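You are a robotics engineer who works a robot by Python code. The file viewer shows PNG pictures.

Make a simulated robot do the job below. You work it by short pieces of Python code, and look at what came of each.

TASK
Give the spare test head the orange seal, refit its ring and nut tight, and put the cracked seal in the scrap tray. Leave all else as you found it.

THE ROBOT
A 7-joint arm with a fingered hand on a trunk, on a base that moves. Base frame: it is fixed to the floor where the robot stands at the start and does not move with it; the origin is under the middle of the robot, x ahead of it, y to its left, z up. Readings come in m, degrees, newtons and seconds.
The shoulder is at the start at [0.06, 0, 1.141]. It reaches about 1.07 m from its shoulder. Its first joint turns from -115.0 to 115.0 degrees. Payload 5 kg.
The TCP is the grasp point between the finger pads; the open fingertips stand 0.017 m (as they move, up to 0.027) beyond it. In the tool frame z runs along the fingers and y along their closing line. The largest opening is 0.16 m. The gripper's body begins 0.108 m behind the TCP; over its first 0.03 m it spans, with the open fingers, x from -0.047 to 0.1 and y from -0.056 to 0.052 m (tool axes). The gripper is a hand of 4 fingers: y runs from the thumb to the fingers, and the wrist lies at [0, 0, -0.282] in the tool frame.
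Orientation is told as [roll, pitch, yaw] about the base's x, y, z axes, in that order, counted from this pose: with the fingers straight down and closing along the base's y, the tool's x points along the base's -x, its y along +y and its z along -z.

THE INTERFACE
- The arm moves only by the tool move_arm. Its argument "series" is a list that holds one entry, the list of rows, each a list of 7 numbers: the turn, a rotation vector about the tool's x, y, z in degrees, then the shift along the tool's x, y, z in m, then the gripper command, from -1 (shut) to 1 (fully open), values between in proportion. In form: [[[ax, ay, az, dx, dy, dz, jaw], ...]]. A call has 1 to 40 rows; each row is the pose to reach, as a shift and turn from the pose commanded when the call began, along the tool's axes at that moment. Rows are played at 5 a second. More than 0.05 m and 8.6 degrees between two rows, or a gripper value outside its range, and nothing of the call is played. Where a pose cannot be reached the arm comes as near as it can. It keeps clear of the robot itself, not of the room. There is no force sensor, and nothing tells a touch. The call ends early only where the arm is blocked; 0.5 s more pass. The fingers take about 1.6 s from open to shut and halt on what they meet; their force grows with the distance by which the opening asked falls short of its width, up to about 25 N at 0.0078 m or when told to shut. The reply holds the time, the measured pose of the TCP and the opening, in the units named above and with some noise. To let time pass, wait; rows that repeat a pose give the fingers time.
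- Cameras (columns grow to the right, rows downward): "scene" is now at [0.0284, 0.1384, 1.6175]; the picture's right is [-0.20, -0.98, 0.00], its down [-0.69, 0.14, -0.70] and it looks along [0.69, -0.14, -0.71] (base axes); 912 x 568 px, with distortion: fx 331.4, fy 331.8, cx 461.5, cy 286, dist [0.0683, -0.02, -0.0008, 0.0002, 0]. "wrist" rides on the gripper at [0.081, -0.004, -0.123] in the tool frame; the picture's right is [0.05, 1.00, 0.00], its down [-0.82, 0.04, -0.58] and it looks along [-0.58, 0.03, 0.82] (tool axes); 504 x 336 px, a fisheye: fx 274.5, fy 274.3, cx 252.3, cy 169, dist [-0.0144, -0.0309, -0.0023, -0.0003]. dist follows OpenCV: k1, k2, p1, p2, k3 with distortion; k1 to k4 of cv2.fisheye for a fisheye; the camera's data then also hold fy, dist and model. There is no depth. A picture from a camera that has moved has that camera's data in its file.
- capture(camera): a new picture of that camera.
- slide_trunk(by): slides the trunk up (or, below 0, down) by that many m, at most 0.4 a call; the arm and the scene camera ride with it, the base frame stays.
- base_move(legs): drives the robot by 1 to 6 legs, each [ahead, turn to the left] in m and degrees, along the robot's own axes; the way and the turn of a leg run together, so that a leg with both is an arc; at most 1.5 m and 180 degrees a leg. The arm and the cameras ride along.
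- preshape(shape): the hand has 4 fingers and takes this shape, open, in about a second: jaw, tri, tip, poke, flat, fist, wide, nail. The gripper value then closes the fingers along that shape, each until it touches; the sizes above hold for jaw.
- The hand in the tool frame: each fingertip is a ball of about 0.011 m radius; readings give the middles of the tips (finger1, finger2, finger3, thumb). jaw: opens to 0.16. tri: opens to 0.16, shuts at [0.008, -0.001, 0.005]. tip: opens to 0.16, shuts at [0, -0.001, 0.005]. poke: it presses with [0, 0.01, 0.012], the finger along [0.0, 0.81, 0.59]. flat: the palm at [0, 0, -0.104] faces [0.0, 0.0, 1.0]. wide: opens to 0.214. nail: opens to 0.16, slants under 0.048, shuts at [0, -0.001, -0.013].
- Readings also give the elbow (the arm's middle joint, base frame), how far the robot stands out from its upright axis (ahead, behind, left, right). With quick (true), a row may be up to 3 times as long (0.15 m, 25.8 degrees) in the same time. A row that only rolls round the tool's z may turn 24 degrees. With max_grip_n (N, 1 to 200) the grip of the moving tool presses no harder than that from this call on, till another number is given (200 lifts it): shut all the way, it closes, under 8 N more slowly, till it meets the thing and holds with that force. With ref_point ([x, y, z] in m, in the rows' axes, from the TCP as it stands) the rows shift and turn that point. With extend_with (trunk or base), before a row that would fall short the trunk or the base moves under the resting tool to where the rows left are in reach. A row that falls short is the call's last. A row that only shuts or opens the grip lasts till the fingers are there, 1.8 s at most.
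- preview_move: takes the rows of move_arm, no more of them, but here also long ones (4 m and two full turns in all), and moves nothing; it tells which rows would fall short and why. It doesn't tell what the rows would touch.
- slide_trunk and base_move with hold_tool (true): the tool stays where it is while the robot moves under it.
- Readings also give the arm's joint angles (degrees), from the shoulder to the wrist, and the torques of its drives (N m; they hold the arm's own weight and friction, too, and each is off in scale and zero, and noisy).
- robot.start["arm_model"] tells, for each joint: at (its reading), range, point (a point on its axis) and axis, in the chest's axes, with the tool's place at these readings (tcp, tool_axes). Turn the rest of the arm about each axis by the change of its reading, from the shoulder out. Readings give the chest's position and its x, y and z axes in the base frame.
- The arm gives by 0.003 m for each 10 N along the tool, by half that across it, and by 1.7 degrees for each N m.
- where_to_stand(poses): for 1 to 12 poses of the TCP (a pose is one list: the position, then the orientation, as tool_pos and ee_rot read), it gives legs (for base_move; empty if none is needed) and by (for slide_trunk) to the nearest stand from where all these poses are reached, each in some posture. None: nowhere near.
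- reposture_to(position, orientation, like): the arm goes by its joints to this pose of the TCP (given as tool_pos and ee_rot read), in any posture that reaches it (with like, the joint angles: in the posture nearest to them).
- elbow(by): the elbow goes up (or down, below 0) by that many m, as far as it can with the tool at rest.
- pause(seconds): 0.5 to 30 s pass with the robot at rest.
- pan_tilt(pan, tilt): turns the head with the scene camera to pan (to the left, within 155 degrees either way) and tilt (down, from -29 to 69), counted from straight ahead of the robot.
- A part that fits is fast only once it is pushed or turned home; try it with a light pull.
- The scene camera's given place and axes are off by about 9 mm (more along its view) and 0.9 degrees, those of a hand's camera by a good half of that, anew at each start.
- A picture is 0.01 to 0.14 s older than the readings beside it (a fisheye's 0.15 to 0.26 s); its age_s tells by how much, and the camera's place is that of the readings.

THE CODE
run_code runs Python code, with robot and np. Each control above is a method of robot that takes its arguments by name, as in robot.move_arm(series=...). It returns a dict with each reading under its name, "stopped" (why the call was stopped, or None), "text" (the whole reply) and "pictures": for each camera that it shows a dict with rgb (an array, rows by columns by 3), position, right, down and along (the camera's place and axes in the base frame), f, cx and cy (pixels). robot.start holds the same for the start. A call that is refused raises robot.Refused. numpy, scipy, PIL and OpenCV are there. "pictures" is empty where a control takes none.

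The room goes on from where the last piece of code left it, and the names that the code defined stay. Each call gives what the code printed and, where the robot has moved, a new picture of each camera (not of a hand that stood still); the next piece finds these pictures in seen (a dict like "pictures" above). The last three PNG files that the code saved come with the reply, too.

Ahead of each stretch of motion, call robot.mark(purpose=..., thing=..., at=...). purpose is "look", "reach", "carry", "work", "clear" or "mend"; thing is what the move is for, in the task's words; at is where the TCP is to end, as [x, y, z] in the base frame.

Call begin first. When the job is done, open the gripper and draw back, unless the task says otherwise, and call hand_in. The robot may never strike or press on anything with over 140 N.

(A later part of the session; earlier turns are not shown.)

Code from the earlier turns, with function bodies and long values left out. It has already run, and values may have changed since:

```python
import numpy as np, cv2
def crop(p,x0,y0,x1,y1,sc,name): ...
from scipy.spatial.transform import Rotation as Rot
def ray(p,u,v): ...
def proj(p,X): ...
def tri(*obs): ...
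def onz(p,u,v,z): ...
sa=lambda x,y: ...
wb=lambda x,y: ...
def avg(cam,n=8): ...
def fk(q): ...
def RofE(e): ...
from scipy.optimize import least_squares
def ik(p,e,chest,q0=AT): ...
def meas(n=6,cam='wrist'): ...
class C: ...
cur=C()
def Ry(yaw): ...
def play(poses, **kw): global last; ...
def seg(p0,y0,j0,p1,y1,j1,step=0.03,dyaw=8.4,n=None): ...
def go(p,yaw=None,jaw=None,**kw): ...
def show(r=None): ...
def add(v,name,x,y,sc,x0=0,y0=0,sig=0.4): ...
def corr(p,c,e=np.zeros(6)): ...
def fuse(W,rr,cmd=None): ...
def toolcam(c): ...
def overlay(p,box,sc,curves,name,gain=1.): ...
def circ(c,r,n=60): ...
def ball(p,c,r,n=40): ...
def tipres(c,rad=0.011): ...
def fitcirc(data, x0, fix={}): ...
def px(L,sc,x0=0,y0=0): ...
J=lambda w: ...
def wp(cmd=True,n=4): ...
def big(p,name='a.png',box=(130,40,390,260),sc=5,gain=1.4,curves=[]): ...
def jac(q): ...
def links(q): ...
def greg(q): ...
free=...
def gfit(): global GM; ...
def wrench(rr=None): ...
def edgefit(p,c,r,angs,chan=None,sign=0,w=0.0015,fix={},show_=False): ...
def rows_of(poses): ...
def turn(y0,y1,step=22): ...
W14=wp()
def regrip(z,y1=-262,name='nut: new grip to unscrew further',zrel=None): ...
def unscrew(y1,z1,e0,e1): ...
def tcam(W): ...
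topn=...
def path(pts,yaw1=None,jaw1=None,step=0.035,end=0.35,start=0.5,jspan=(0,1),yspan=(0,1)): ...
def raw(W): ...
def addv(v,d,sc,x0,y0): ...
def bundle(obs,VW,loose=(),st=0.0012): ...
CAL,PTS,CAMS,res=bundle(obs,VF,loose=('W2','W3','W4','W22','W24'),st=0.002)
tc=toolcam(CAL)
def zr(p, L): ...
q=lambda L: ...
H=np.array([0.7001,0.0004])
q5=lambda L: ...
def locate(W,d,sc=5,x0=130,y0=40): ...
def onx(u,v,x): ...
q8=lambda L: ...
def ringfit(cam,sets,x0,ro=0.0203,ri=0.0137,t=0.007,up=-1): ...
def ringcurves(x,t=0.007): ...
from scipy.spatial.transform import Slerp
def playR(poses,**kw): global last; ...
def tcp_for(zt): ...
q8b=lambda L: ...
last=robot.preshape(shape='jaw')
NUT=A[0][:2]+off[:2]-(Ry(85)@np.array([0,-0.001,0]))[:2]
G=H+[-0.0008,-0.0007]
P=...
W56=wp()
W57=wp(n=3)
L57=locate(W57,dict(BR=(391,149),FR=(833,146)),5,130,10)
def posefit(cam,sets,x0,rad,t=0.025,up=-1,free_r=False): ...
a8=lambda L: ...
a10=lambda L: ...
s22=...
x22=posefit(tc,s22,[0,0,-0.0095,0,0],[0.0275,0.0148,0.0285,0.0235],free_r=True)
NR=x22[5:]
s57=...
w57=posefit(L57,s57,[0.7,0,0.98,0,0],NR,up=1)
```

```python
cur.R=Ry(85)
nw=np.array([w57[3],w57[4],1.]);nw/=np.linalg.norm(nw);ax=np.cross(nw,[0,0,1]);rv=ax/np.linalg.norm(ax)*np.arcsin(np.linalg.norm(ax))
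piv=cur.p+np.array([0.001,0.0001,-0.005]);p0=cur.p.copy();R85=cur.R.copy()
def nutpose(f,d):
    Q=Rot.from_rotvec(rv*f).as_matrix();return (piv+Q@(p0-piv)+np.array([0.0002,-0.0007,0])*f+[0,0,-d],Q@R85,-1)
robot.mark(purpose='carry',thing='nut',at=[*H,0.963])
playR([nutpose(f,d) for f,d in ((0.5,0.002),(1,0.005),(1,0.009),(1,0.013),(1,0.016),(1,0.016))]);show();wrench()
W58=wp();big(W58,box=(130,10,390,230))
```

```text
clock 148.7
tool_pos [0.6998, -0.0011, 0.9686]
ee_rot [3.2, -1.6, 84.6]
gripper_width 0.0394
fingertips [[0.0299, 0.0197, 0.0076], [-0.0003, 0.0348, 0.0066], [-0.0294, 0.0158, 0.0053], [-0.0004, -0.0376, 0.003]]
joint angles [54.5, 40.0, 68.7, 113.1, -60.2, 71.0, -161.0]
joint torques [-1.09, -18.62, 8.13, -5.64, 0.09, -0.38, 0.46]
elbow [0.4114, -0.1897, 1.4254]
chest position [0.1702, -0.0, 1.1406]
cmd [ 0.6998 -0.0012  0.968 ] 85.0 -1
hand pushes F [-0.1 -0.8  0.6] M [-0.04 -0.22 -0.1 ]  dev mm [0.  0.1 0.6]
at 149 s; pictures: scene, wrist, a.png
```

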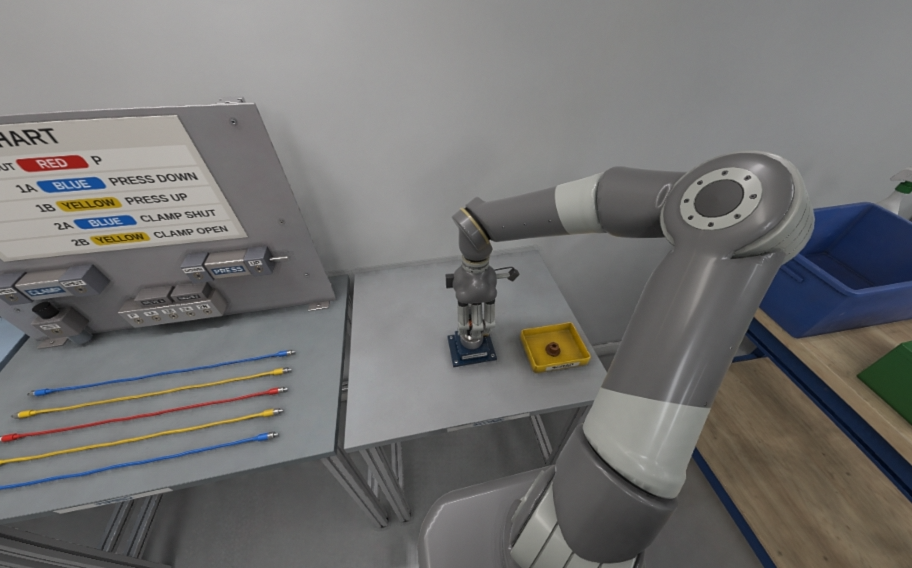

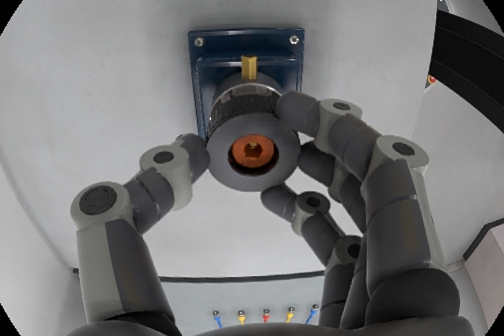

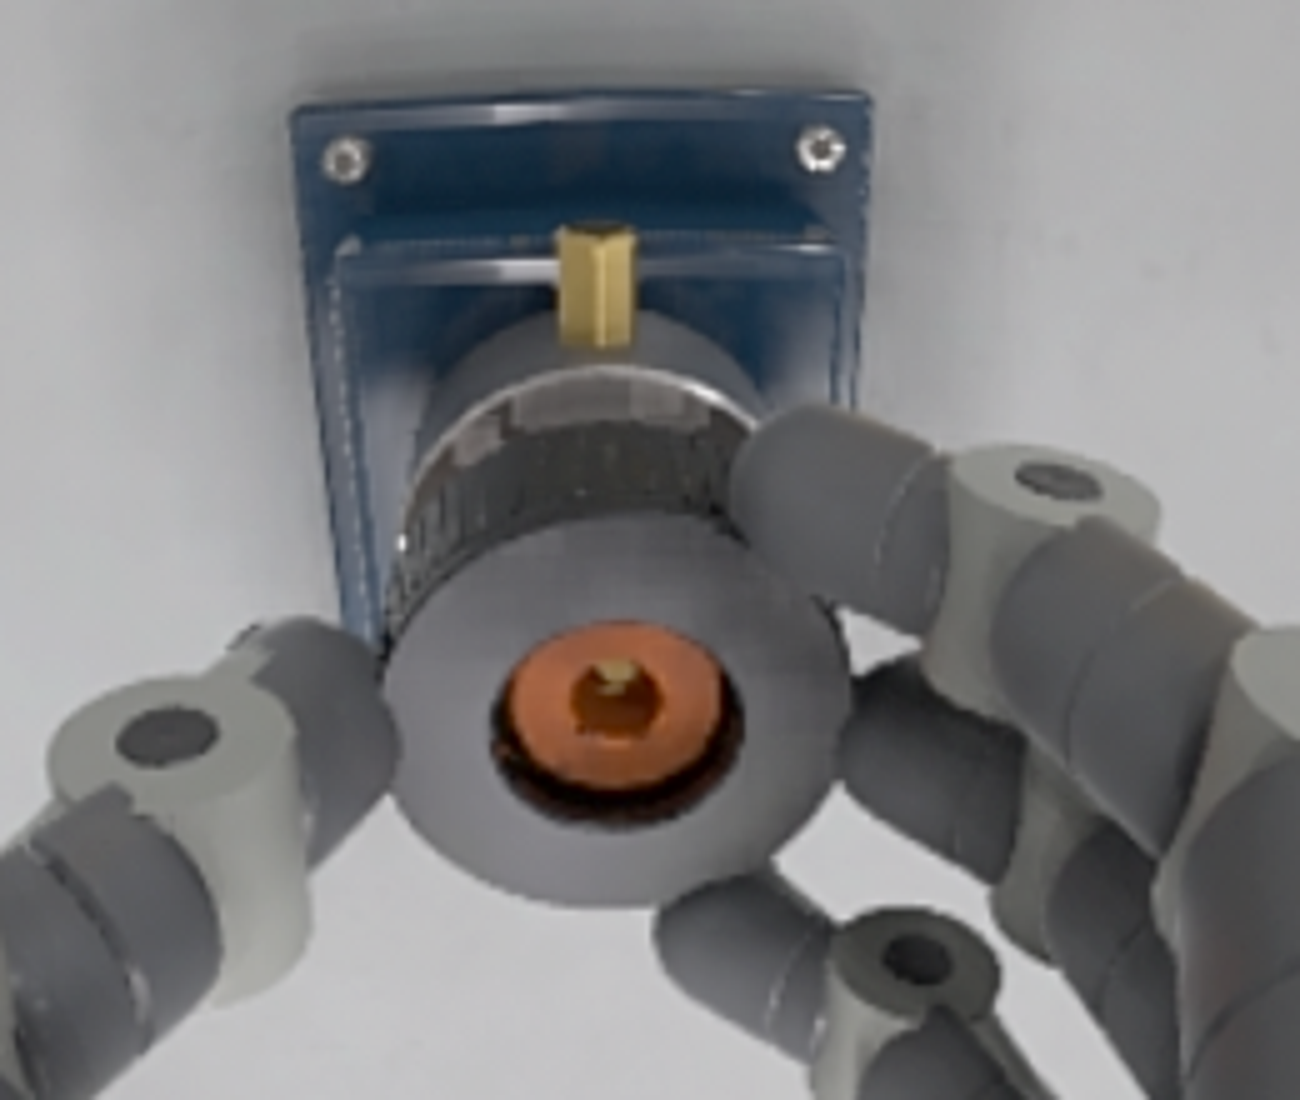

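```python
playR([nutpose(1,d) for d in (0.019,0.0215,0.0225,0.0225)]);show();wrench()
W59=wp();big(W59,box=(130,10,390,230))
```

```text
clock 149.6
tool_pos [0.6996, -0.0006, 0.9628]
ee_rot [3.2, -1.7, 84.8]
gripper_width 0.0391
fingertips [[0.0299, 0.0197, 0.0076], [-0.0003, 0.0348, 0.0066], [-0.0294, 0.0158, 0.0053], [-0.0004, -0.0376, 0.003]]
joint angles [54.3, 40.4, 68.3, 113.4, -60.5, 70.3, -160.5]
joint torques [-1.37, -17.01, 7.13, -4.24, 0.12, 0.04, 0.38]
elbow [0.4154, -0.1923, 1.4244]
chest position [0.1701, -0.0001, 1.1407]
cmd [ 0.6998 -0.0012  0.9615] 85.0 -1
hand pushes F [-1.  -0.8 -3.3] M [-0.12 -0.03 -0.01]  dev mm [-0.2  0.6  1.3]
at 150 s; pictures: scene, wrist, a.png
```

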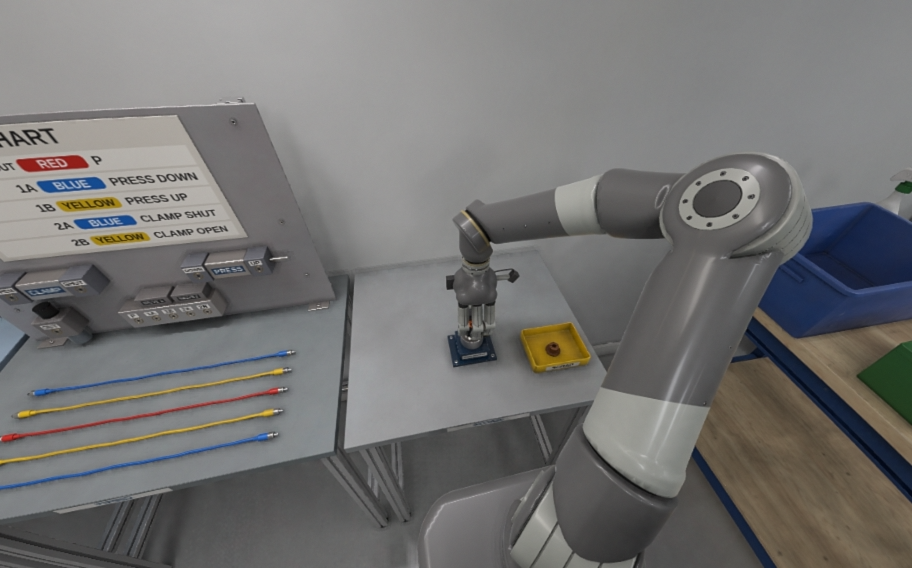

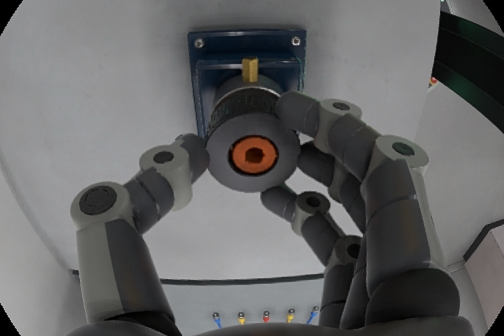

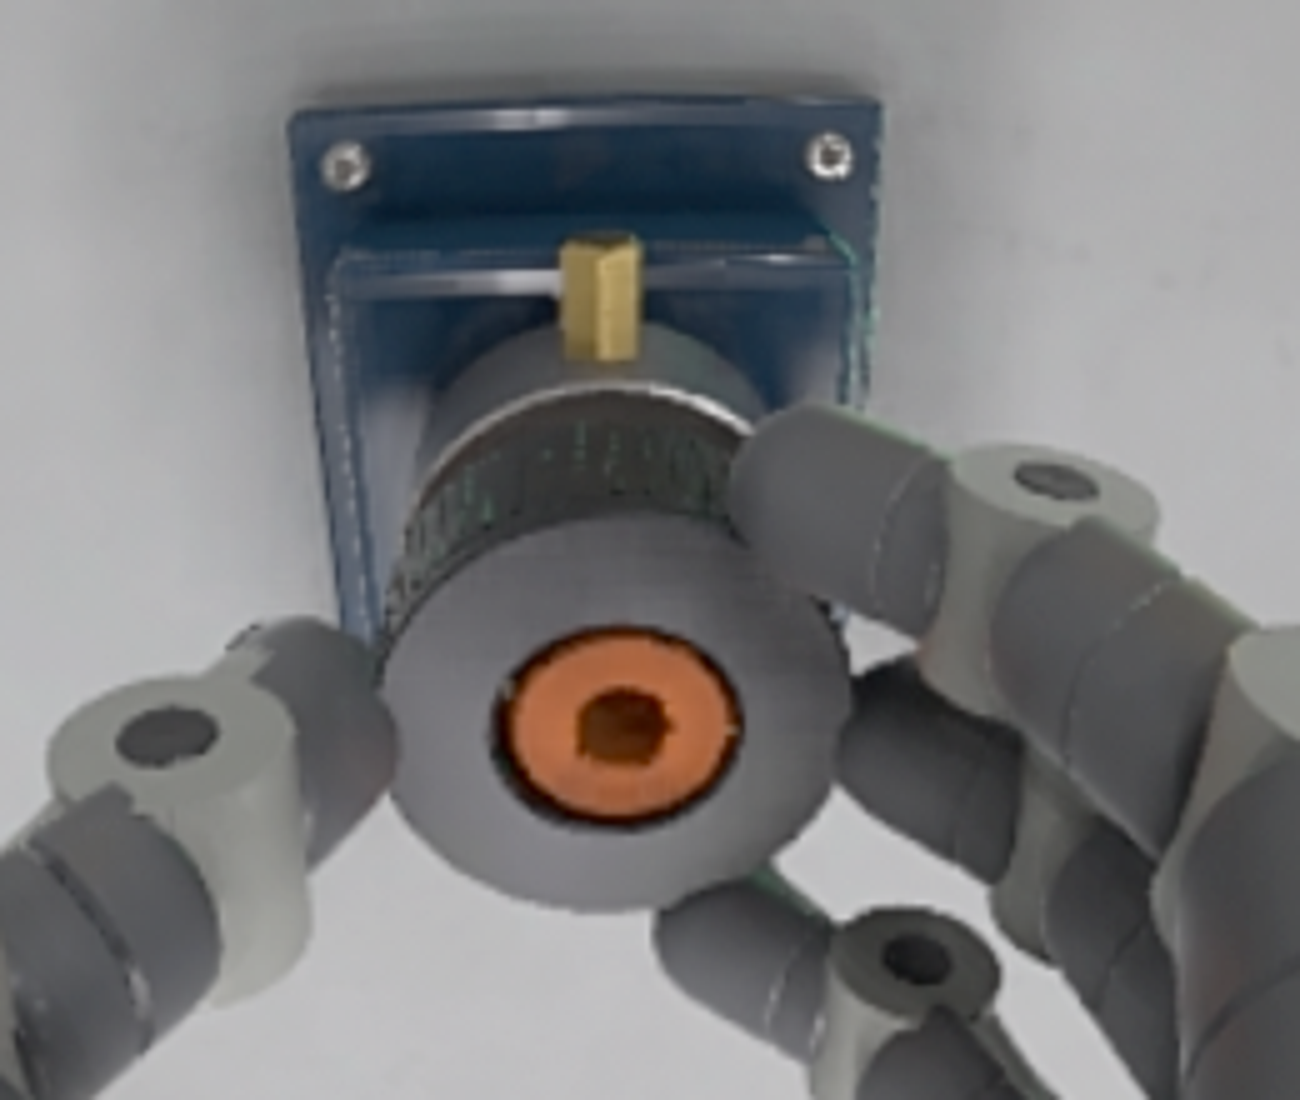

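```python
H=np.array([0.7000,-0.0003])
robot.mark(purpose='mend',thing='nut: new grip after it slid in the fingers',at=[*H,0.947])
p1,R1,_=nutpose(1,0.0215);sl=Slerp([0,1],Rot.from_matrix([R1,Ry(85)]))
playR([(p1,R1,-1),(p1,R1,J(0.072)),([*H,0.955],sl(0.5).as_matrix(),J(0.072)),([*H,0.947],Ry(85),J(0.072)),([*H,0.947],Ry(85),J(0.07))])
cur.yaw=85
W60=wp();big(W60,'b.png')
play([([*H,0.947],85,-1)]*3);show();wrench()
W61=wp();big(W61)
```

```text
clock 153.8
tool_pos [0.7005, 0.0013, 0.9471]
ee_rot [0.0, -0.3, 84.8]
gripper_width 0.0437
fingertips [[0.0298, 0.0221, 0.0071], [0.0004, 0.0366, 0.0074], [-0.0301, 0.0219, 0.0062], [-0.0003, -0.0414, 0.0042]]
joint angles [53.5, 39.6, 67.1, 116.8, -62.9, 64.7, -154.8]
joint torques [-1.74, -18.04, 7.86, -5.59, -0.21, -0.49, 0.39]
elbow [0.4152, -0.1858, 1.4288]
chest position [0.17, -0.0001, 1.1406]
cmd [ 7.00e-01 -3.00e-04  9.47e-01] 85 -1
hand pushes F [ 0.4 -0.2 -0.1] M [-0.17 -0.04 -0.02]  dev mm [0.5 1.6 0.1]
at 154 s; pictures: scene, wrist, b.png, a.png
```

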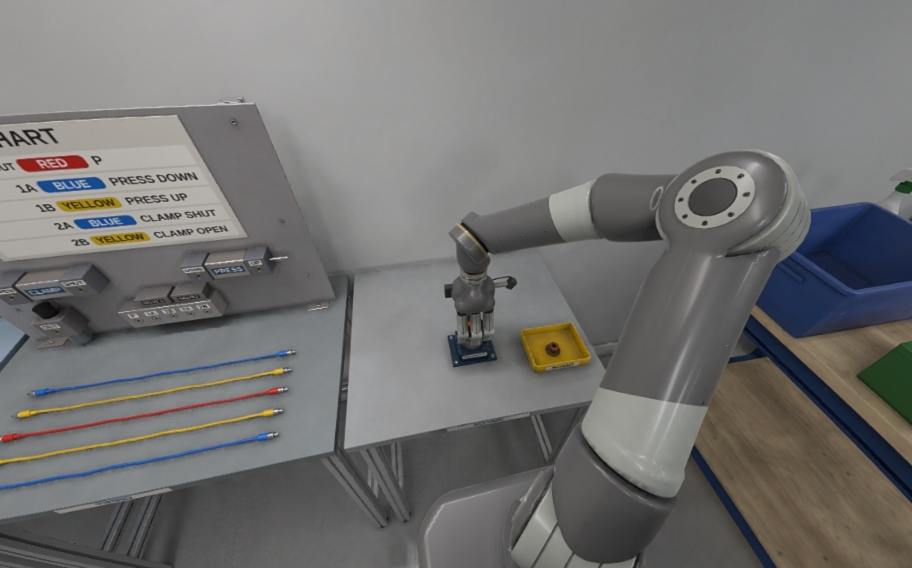

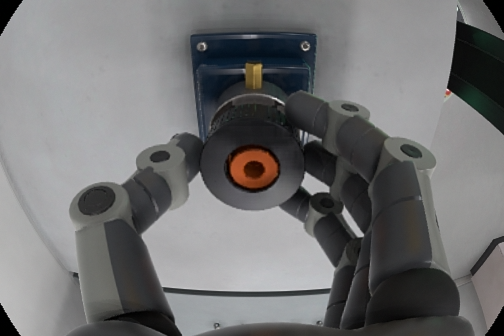

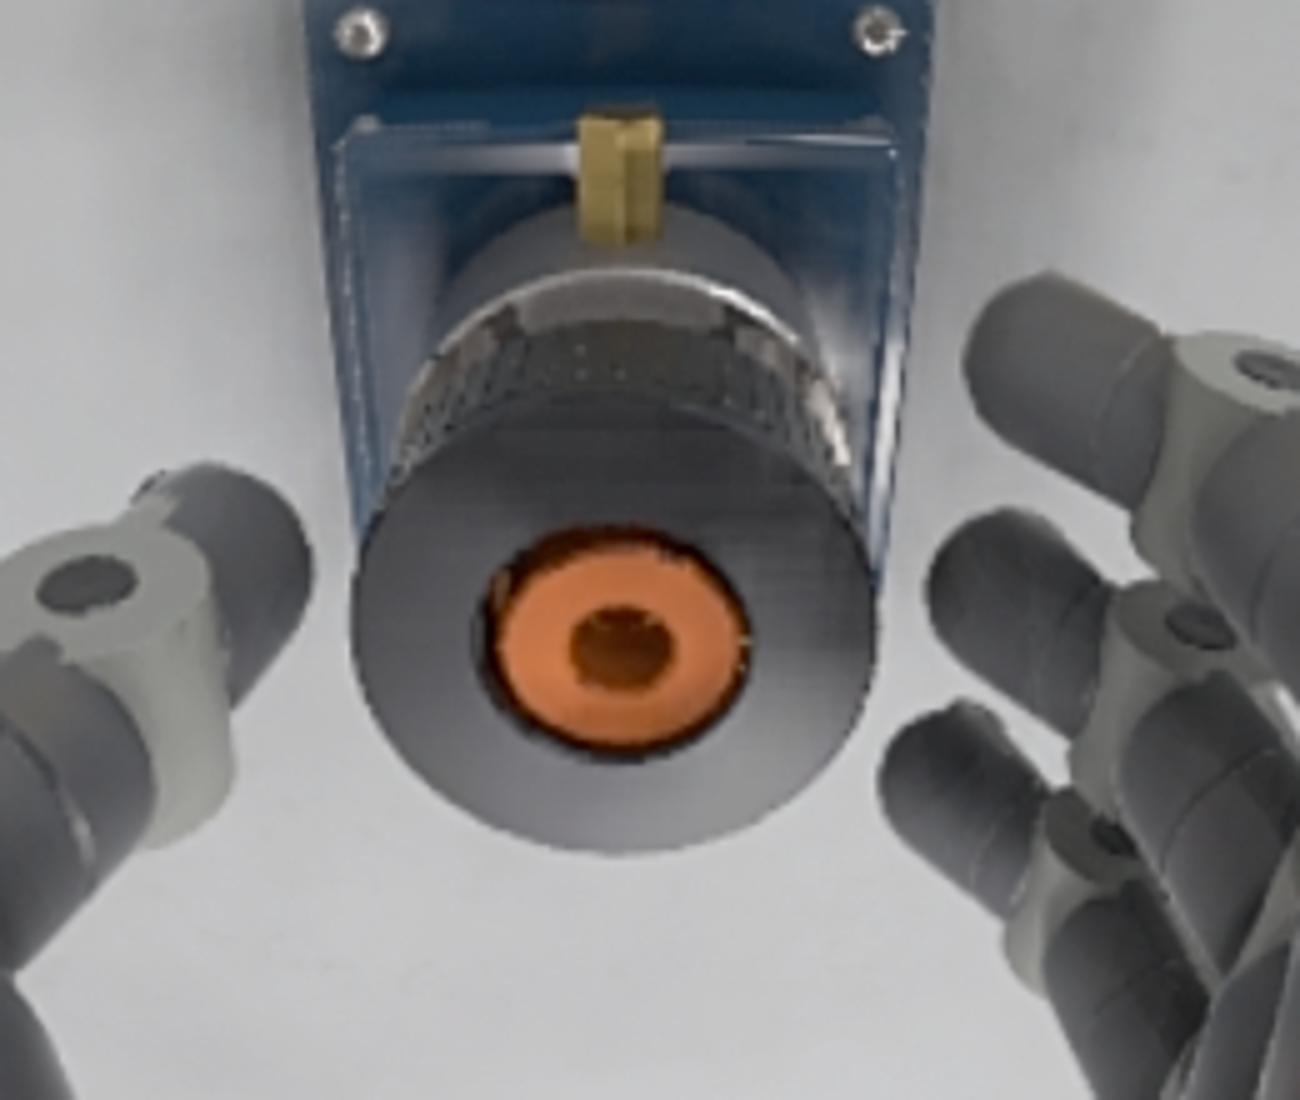

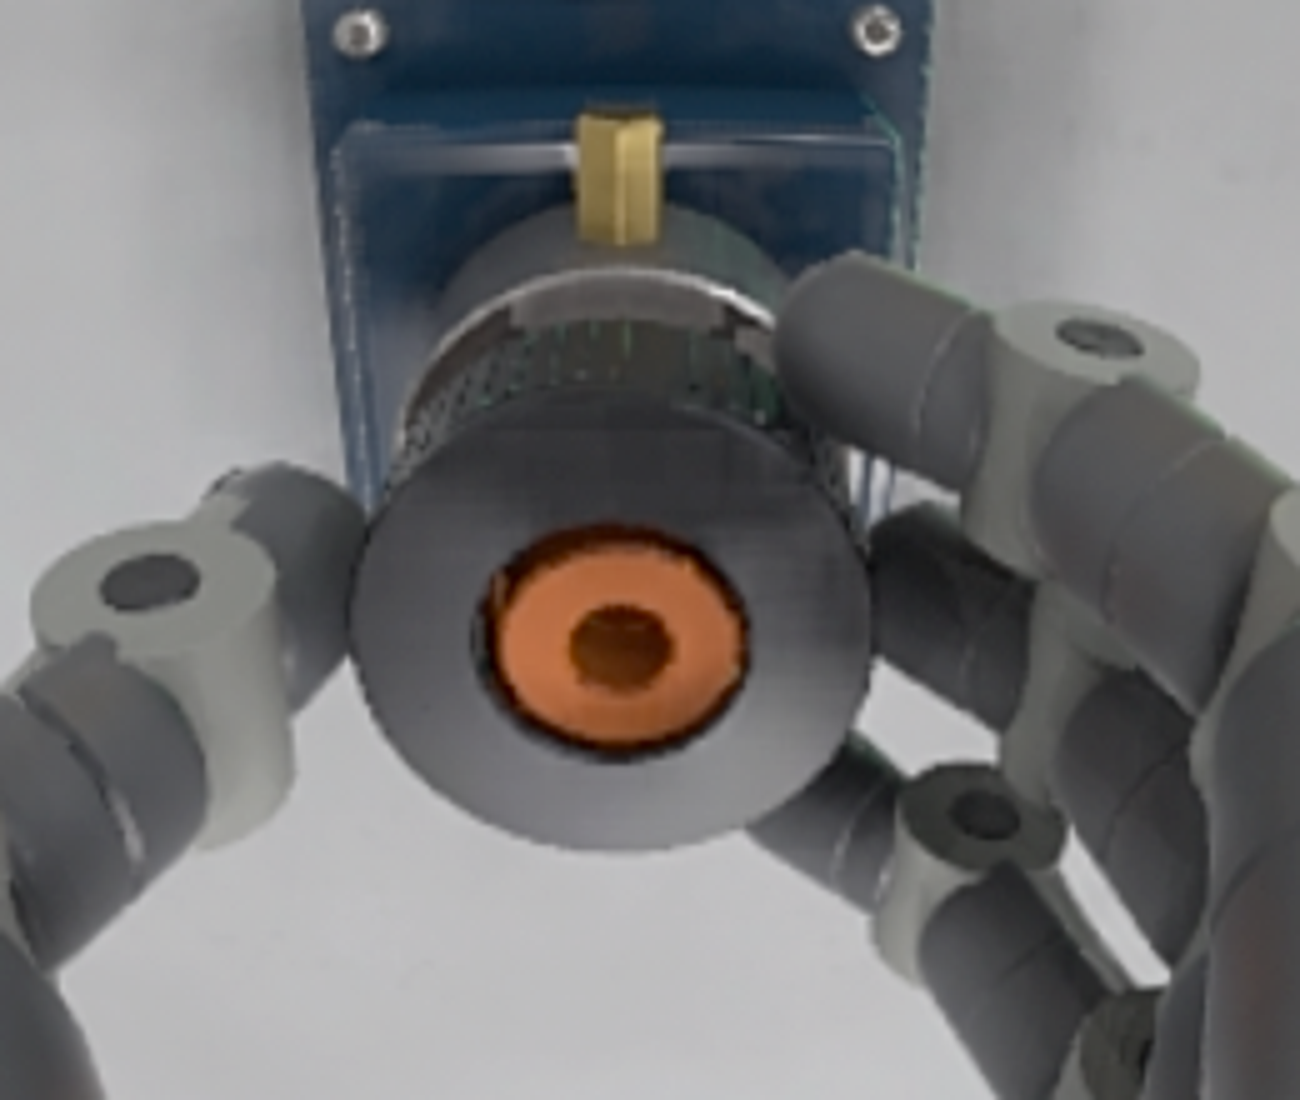

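```python
L60=locate(W60,dict(BR=(361,34),FR=(878,31)))
s60=[(q5([(352,610),(378,515),(460,432),(615,393),(770,432),(850,515),(877,615),(848,725),(760,815),(615,856),(470,818),(382,725)]),0),
(q5([(471,640),(500,565),(612,522),(722,565),(753,640),(720,720),(612,767),(505,720)]),0),(q5([(440,385),(520,335),(615,320),(710,335),(790,385)]),1)]
x=posefit(L60,s60,[0.7,0,0.958,0,0],NR[:3],up=1)
print(fitcirc([(L60,q5([(497,645),(525,575),(620,538),(712,578),(740,648),(708,715),(620,749),(530,715)]))],[.7,0,.956,.013],{2:0.956}))
if np.abs(np.degrees(x[3:5])).max()<4:
    robot.mark(purpose='work',thing='nut: screw on',at=[*H,0.944])
    ys=[82,75]+turn(75,-90,18)
    P=[([*H,0.9455-0.0015*(k+1)/len(ys)],y,-1) for k,y in enumerate(ys)]
    play(P+[P[-1]]);show();wrench()
    W62=wp();big(W62)
```

```text
tool by vision [6.995e-01 5.000e-04 9.460e-01] dev from cmd [-0.5  0.8 -1. ] rot [-0.    0.01  0.12] res [ 0.1 -0.  -0.1 -0. ]
top centre [ 0.7009 -0.0024  0.9579] tilt deg [ 0.1 -6.4] radii [] rms 0.32
(array([ 7.005e-01, -5.000e-04,  9.560e-01,  1.340e-02]), np.float64(0.33))
at 154 s; pictures: none, as the robot has not moved
```

```python
def nutcurves(x,up=1):
    n=np.array([x[3],x[4],1.]);n/=np.linalg.norm(n);u=np.cross(n,[0,1,0]);u/=np.linalg.norm(u);v=np.cross(n,u);a=np.linspace(0,2*np.pi,70)
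    return [(x[:3]-up*n*dz+r*(np.outer(np.cos(a),u)+np.outer(np.sin(a),v)),col) for r,dz,col in((NR[0],0,'red'),(NR[1],0,'red'),(NR[2],0.025,'cyan'))]
W61=wp(n=6)
L61=locate(W61,dict(BR=(359,33),FR=(877,30)))
big(L61,box=(193,85,318,218),sc=8,gain=2.2,curves=nutcurves(x))
L14=corr(raw(W14),CAL)
s14=[(q5([(374,630),(400,530),(480,452),(636,418),(790,455),(868,540),(891,635),(860,735),(775,815),(636,849),(490,812),(402,730)]),0),(q5([(497,655),(525,582),(636,541),(745,582),(776,655),(745,730),(636,772),(527,730)]),0),(q5([(470,380),(545,333),(636,320),(730,337),(800,385)]),1)]
x14=posefit(L14,s14,[0.7,0,0.956,0,0],NR[:3],up=1)
big(L14,'b.png',box=(193,85,318,218),sc=8,gain=2.2,curves=nutcurves(x14))
S6=avg('scene',6);crop(S6,445,300,505,365,16,'c.png')
```

```text
tool by vision [6.993e-01 8.000e-04 9.457e-01] dev from cmd [-0.7  1.1 -1.3] rot [-0.    0.01  0.15] res [ 0.1  0.  -0.1 -0. ]
top centre [0.7002 0.0012 0.9532] tilt deg [ 0.9 -1.1] radii [] rms 0.4
at 154 s; pictures: a.png, b.png, c.png
```

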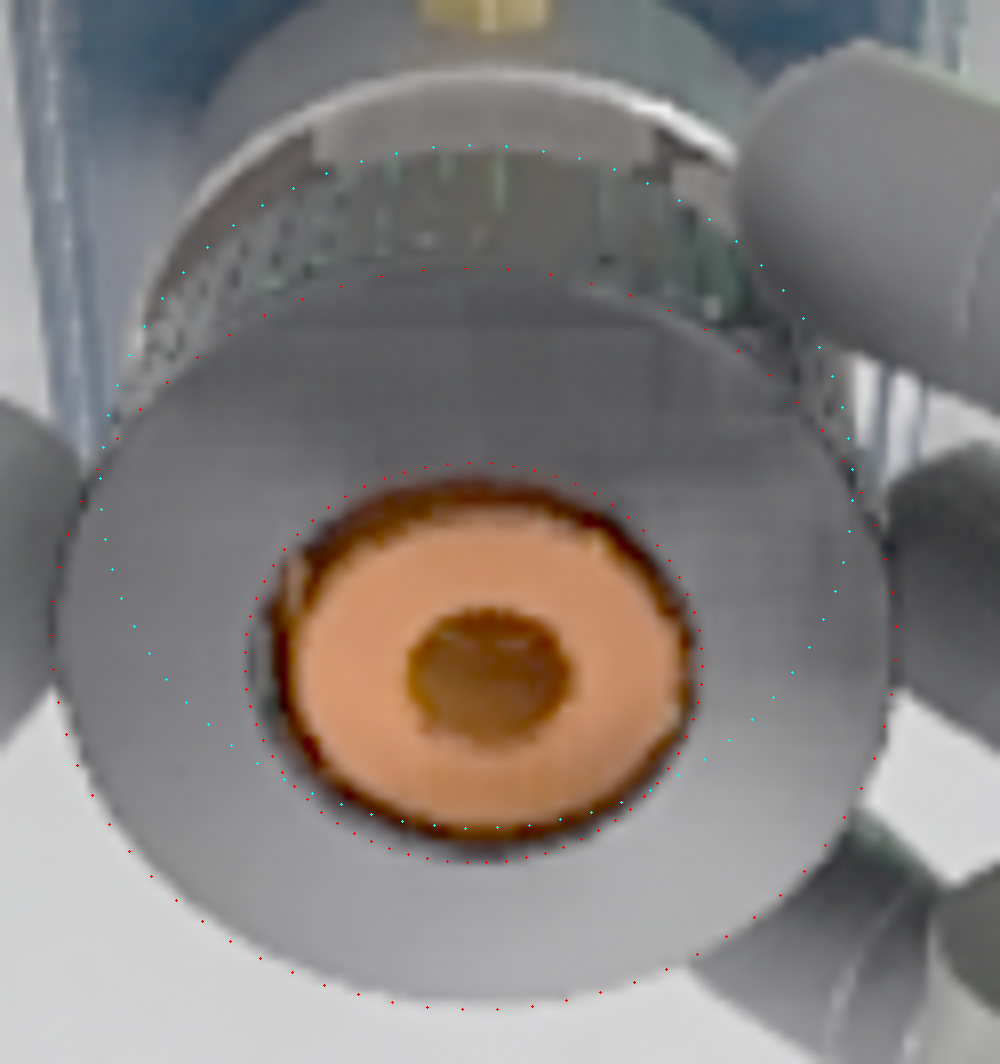

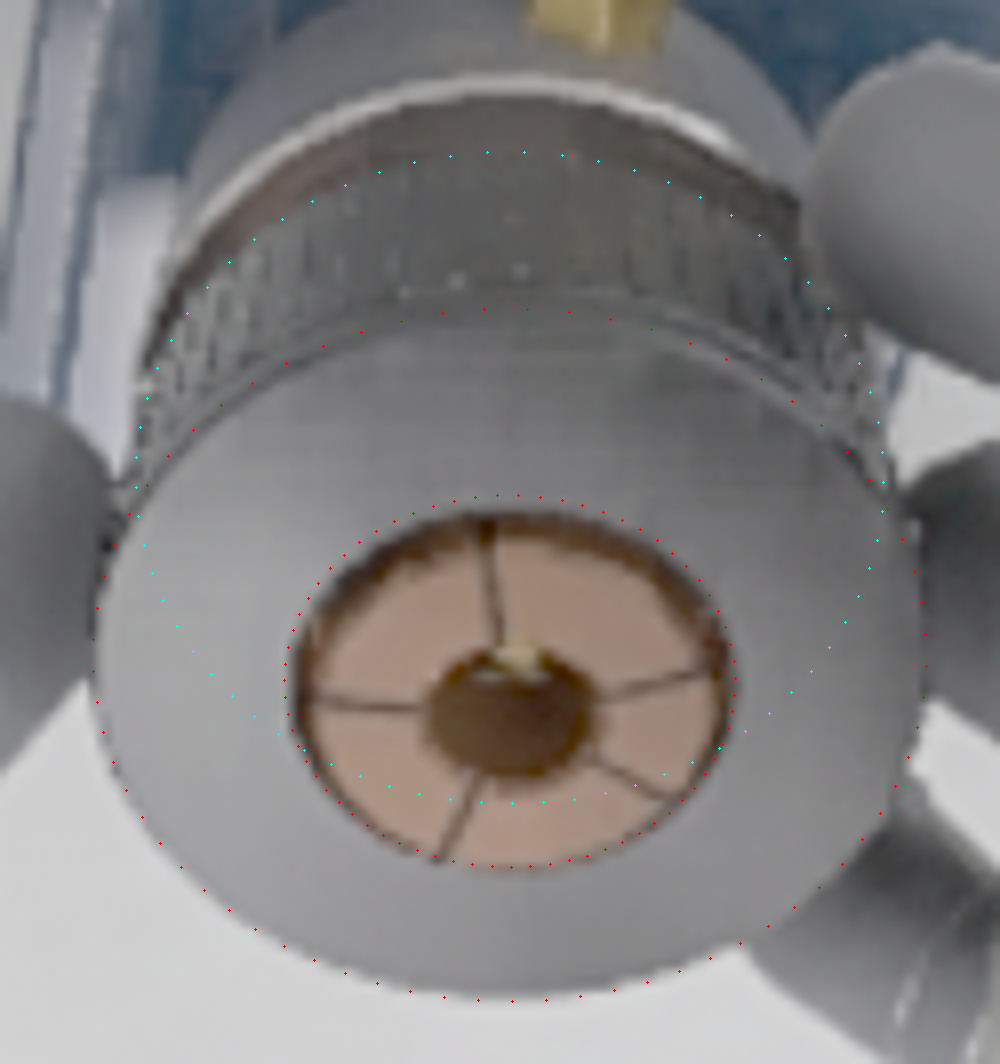

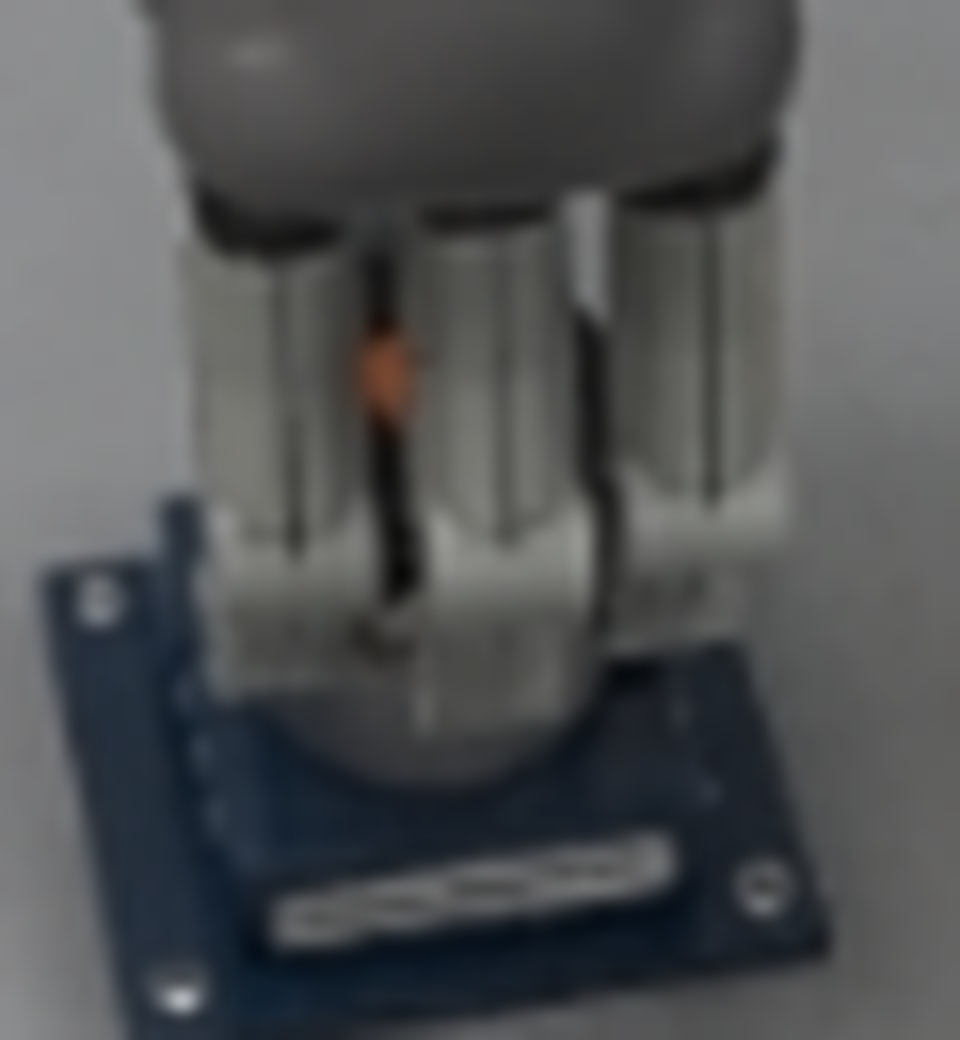

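```python
cur.R=Ry(85)
nw=np.array([np.tan(np.radians(-0.5)),np.tan(np.radians(-5.3)),1.]);nw/=np.linalg.norm(nw);ax=np.cross(nw,[0,0,1]);rv=ax/np.linalg.norm(ax)*np.arcsin(np.linalg.norm(ax))
offc=cur.p-np.array([0.6995,0.0007,0.946])
piv=np.array([0.7008,-0.0032,0.9579])+offc;p0=cur.p.copy();R85=cur.R.copy();sh=np.array([-0.0007,0.0036,0])
def nutpose(f,d):
    Q=Rot.from_rotvec(rv*f).as_matrix();return (piv+Q@(p0-piv)+sh*f+[0,0,-d],Q@R85,-1)
robot.mark(purpose='mend',thing='nut: set it level on the thread',at=list(nutpose(1,0)[0]))
playR([nutpose(f,d) for f,d in ((0.3,-0.001),(0.7,-0.002),(1,-0.002),(1,-0.002),(1,-0.002))]);show();wrench()
W62=wp(n=6);big(W62,'b.png',box=(130,20,390,240));big(W62,box=(193,85,318,218),sc=8,gain=2.2)
```

```text
clock 155.1
tool_pos [0.7, 0.0025, 0.948]
ee_rot [0.1, 5.4, 84.9]
gripper_width 0.0396
fingertips [[0.0302, 0.0207, 0.0061], [-0.0004, 0.0343, 0.0055], [-0.03, 0.0151, 0.0063], [-0.0005, -0.0377, 0.0036]]
joint angles [47.8, 37.5, 64.1, 116.2, -65.9, 67.9, -151.8]
joint torques [-2.16, -18.11, 7.27, -5.63, -0.31, -0.22, 0.4]
elbow [0.4225, -0.1594, 1.4344]
chest position [0.1702, -0.0, 1.1406]
cmd [0.6992 0.0022 0.9487] 85 -1
hand pushes F [ 0.4  0.6 -0.3] M [-0.13  0.05 -0.04]  dev mm [ 0.8  0.3 -0.7]
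at 155 s; pictures: scene, wrist, b.png, a.png
```

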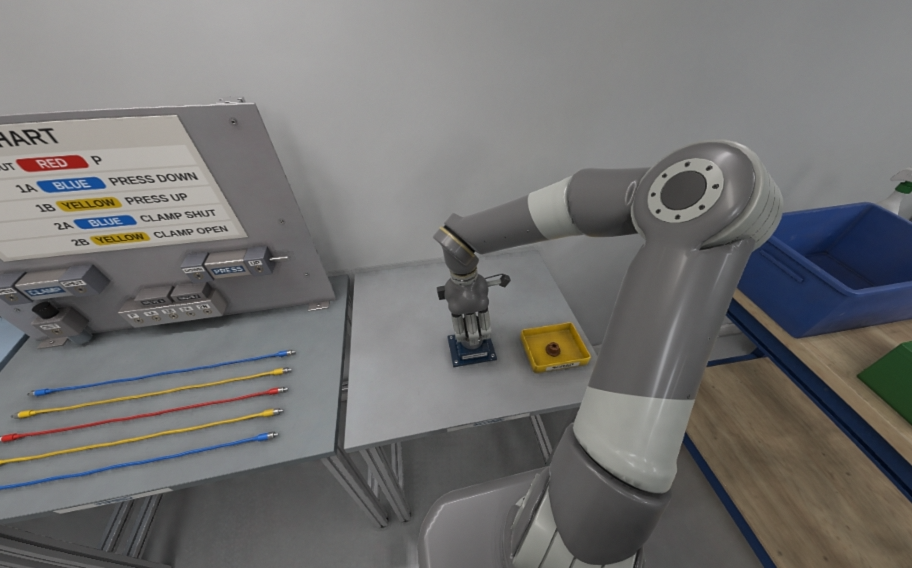

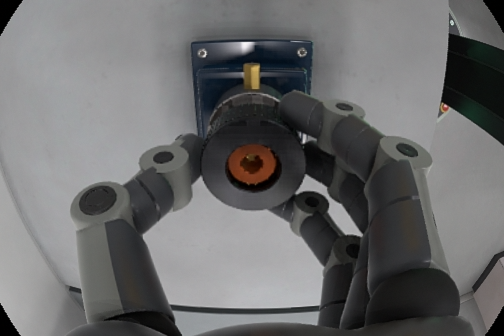

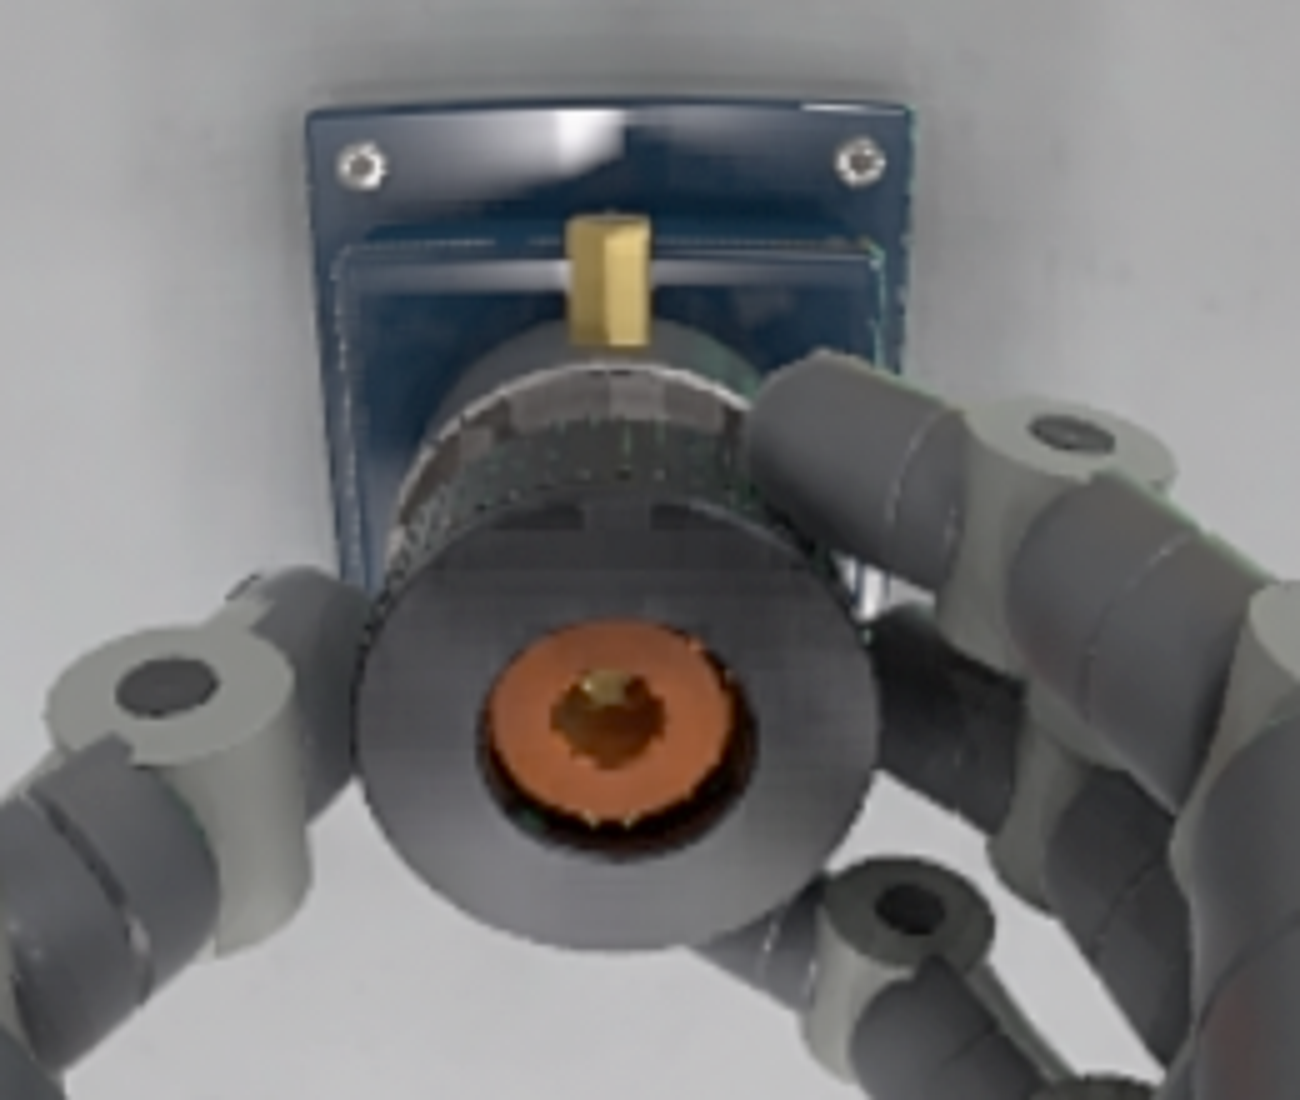

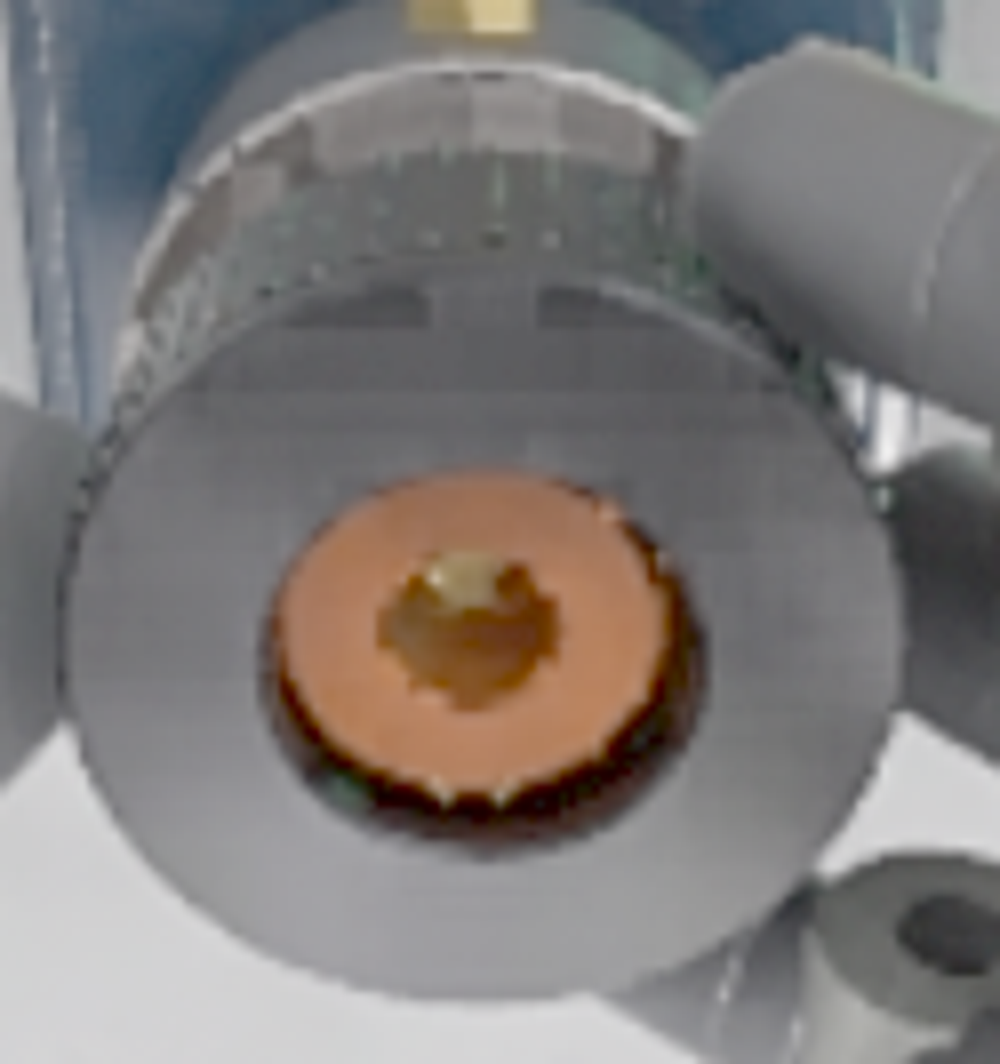

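```python
L62=locate(W62,dict(BR=(362,166),FR=(859,161)),5,130,20)
b8=lambda L:px(L,8,193,85)
s62=[(b8([(60,620),(100,460),(230,325),(480,265),(730,335),(860,465),(903,630),(860,810),(720,945),(480,1001),(250,940),(110,810)]),0),
(b8([(254,660),(300,535),(480,465),(660,540),(712,665),(660,795),(480,861),(305,795)]),0),(b8([(220,255),(330,175),(480,150),(600,168),(690,215)]),1)]
x62=posefit(L62,s62,[0.7,0,0.958,0,0],NR[:3],up=1)
print('seal',fitcirc([(L62,b8([(278,640),(300,720),(370,778),(475,800),(580,775),(650,700),(668,620)]))],[.7,0,.956,.013],{2:0.956}))
print('body',fitcirc([(L62,b8([(125,330),(180,205),(310,100),(480,60),(620,85),(700,130)]))],[.7,0,.9195,.03],{2:0.9195,3:0.0302}))
print('body14',fitcirc([(L14,b8([(165,280),(230,180),(350,103),(510,75),(640,97),(740,150)]))],[.7,0,.9195,.03],{2:0.9195,3:0.0302}))
```

```text
tool by vision [0.699  0.0029 0.9484] dev from cmd [-0.2  0.7 -0.3] rot [ 0.    0.01 -0.08] res [ 0. -0.  0.  0.]
top centre [0.7003 0.0011 0.9602] tilt deg [ 1.6 -1.9] radii [] rms 0.34
seal (array([0.7009, 0.001 , 0.956 , 0.0132]), np.float64(0.14))
body (array([6.999e-01, 8.000e-04, 9.195e-01, 3.020e-02]), np.float64(0.12))
body14 (array([7.001e-01, 5.000e-04, 9.195e-01, 3.020e-02]), np.float64(0.28))
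at 155 s; pictures: none, as the robot has not moved
```

```python
pb,Rb,_=nutpose(1,-0.002)
AXc=np.array([0.7001,0.0006,0])+np.array([0.0002,-0.0007,0])
def cone(a,d):
    Q=Rot.from_euler('z',a,degrees=True).as_matrix();return (AXc+Q@(pb-AXc)+[0,0,-d],Q@Rb,-1)
robot.mark(purpose='work',thing='nut: screw on',at=list(cone(-120,0.006)[0]))
playR([cone(0,0.002),cone(0,0.004),cone(0,0.0055),cone(0,0.0055)]);show();wrench()
W63=wp(n=3);big(W63,'b.png',box=(193,85,318,218),sc=8,gain=2.2)
playR([cone(-a,0.0055+0.0008*a/120) for a in [4,10]+list(np.linspace(18,120,14))+[120]]);show();wrench()
W64=wp(n=3);big(W64,box=(130,20,390,240))
```

```text
clock 156.4
tool_pos [0.6986, 0.0045, 0.9446]
ee_rot [0.1, 5.4, 84.9]
gripper_width 0.0392
fingertips [[0.0302, 0.0207, 0.0061], [-0.0003, 0.0346, 0.006], [-0.03, 0.0151, 0.0063], [-0.0005, -0.0377, 0.0036]]
joint angles [47.5, 37.9, 63.6, 116.3, -66.2, 67.4, -151.3]
joint torques [-1.15, -17.63, 6.38, -5.02, -0.4, -0.5, 0.38]
elbow [0.4256, -0.1627, 1.4324]
chest position [0.1699, -0.0001, 1.1406]
cmd [0.6992 0.0022 0.9432] 85 -1
hand pushes F [ 0.8 -0.7 -3.4] M [ 0.16 -0.06 -0.01]  dev mm [-0.6  2.3  1.4]
clock 160.0
tool_pos [0.7032, -0.0004, 0.943]
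ee_rot [0.2, 5.3, -35.0]
gripper_width 0.0392
fingertips [[0.0302, 0.0207, 0.0061], [-0.0003, 0.0346, 0.006], [-0.0297, 0.014, 0.0066], [0.0006, -0.0382, 0.0029]]
joint angles [40.8, 32.1, 48.0, 112.4, -41.9, 60.9, -51.1]
joint torques [-2.78, -18.43, 5.19, -5.77, 0.49, -0.71, 0.43]
elbow [0.424, -0.1265, 1.4564]
chest position [0.1698, -0.0002, 1.1408]
cmd [ 7.028e-01 -3.000e-04  9.424e-01] 85 -1
hand pushes F [ 1.9  1.6 -3.9] M [-0.08 -0.06 -0.06]  dev mm [ 0.4 -0.1  0.6]
at 160 s; pictures: scene, wrist, b.png, a.png
```

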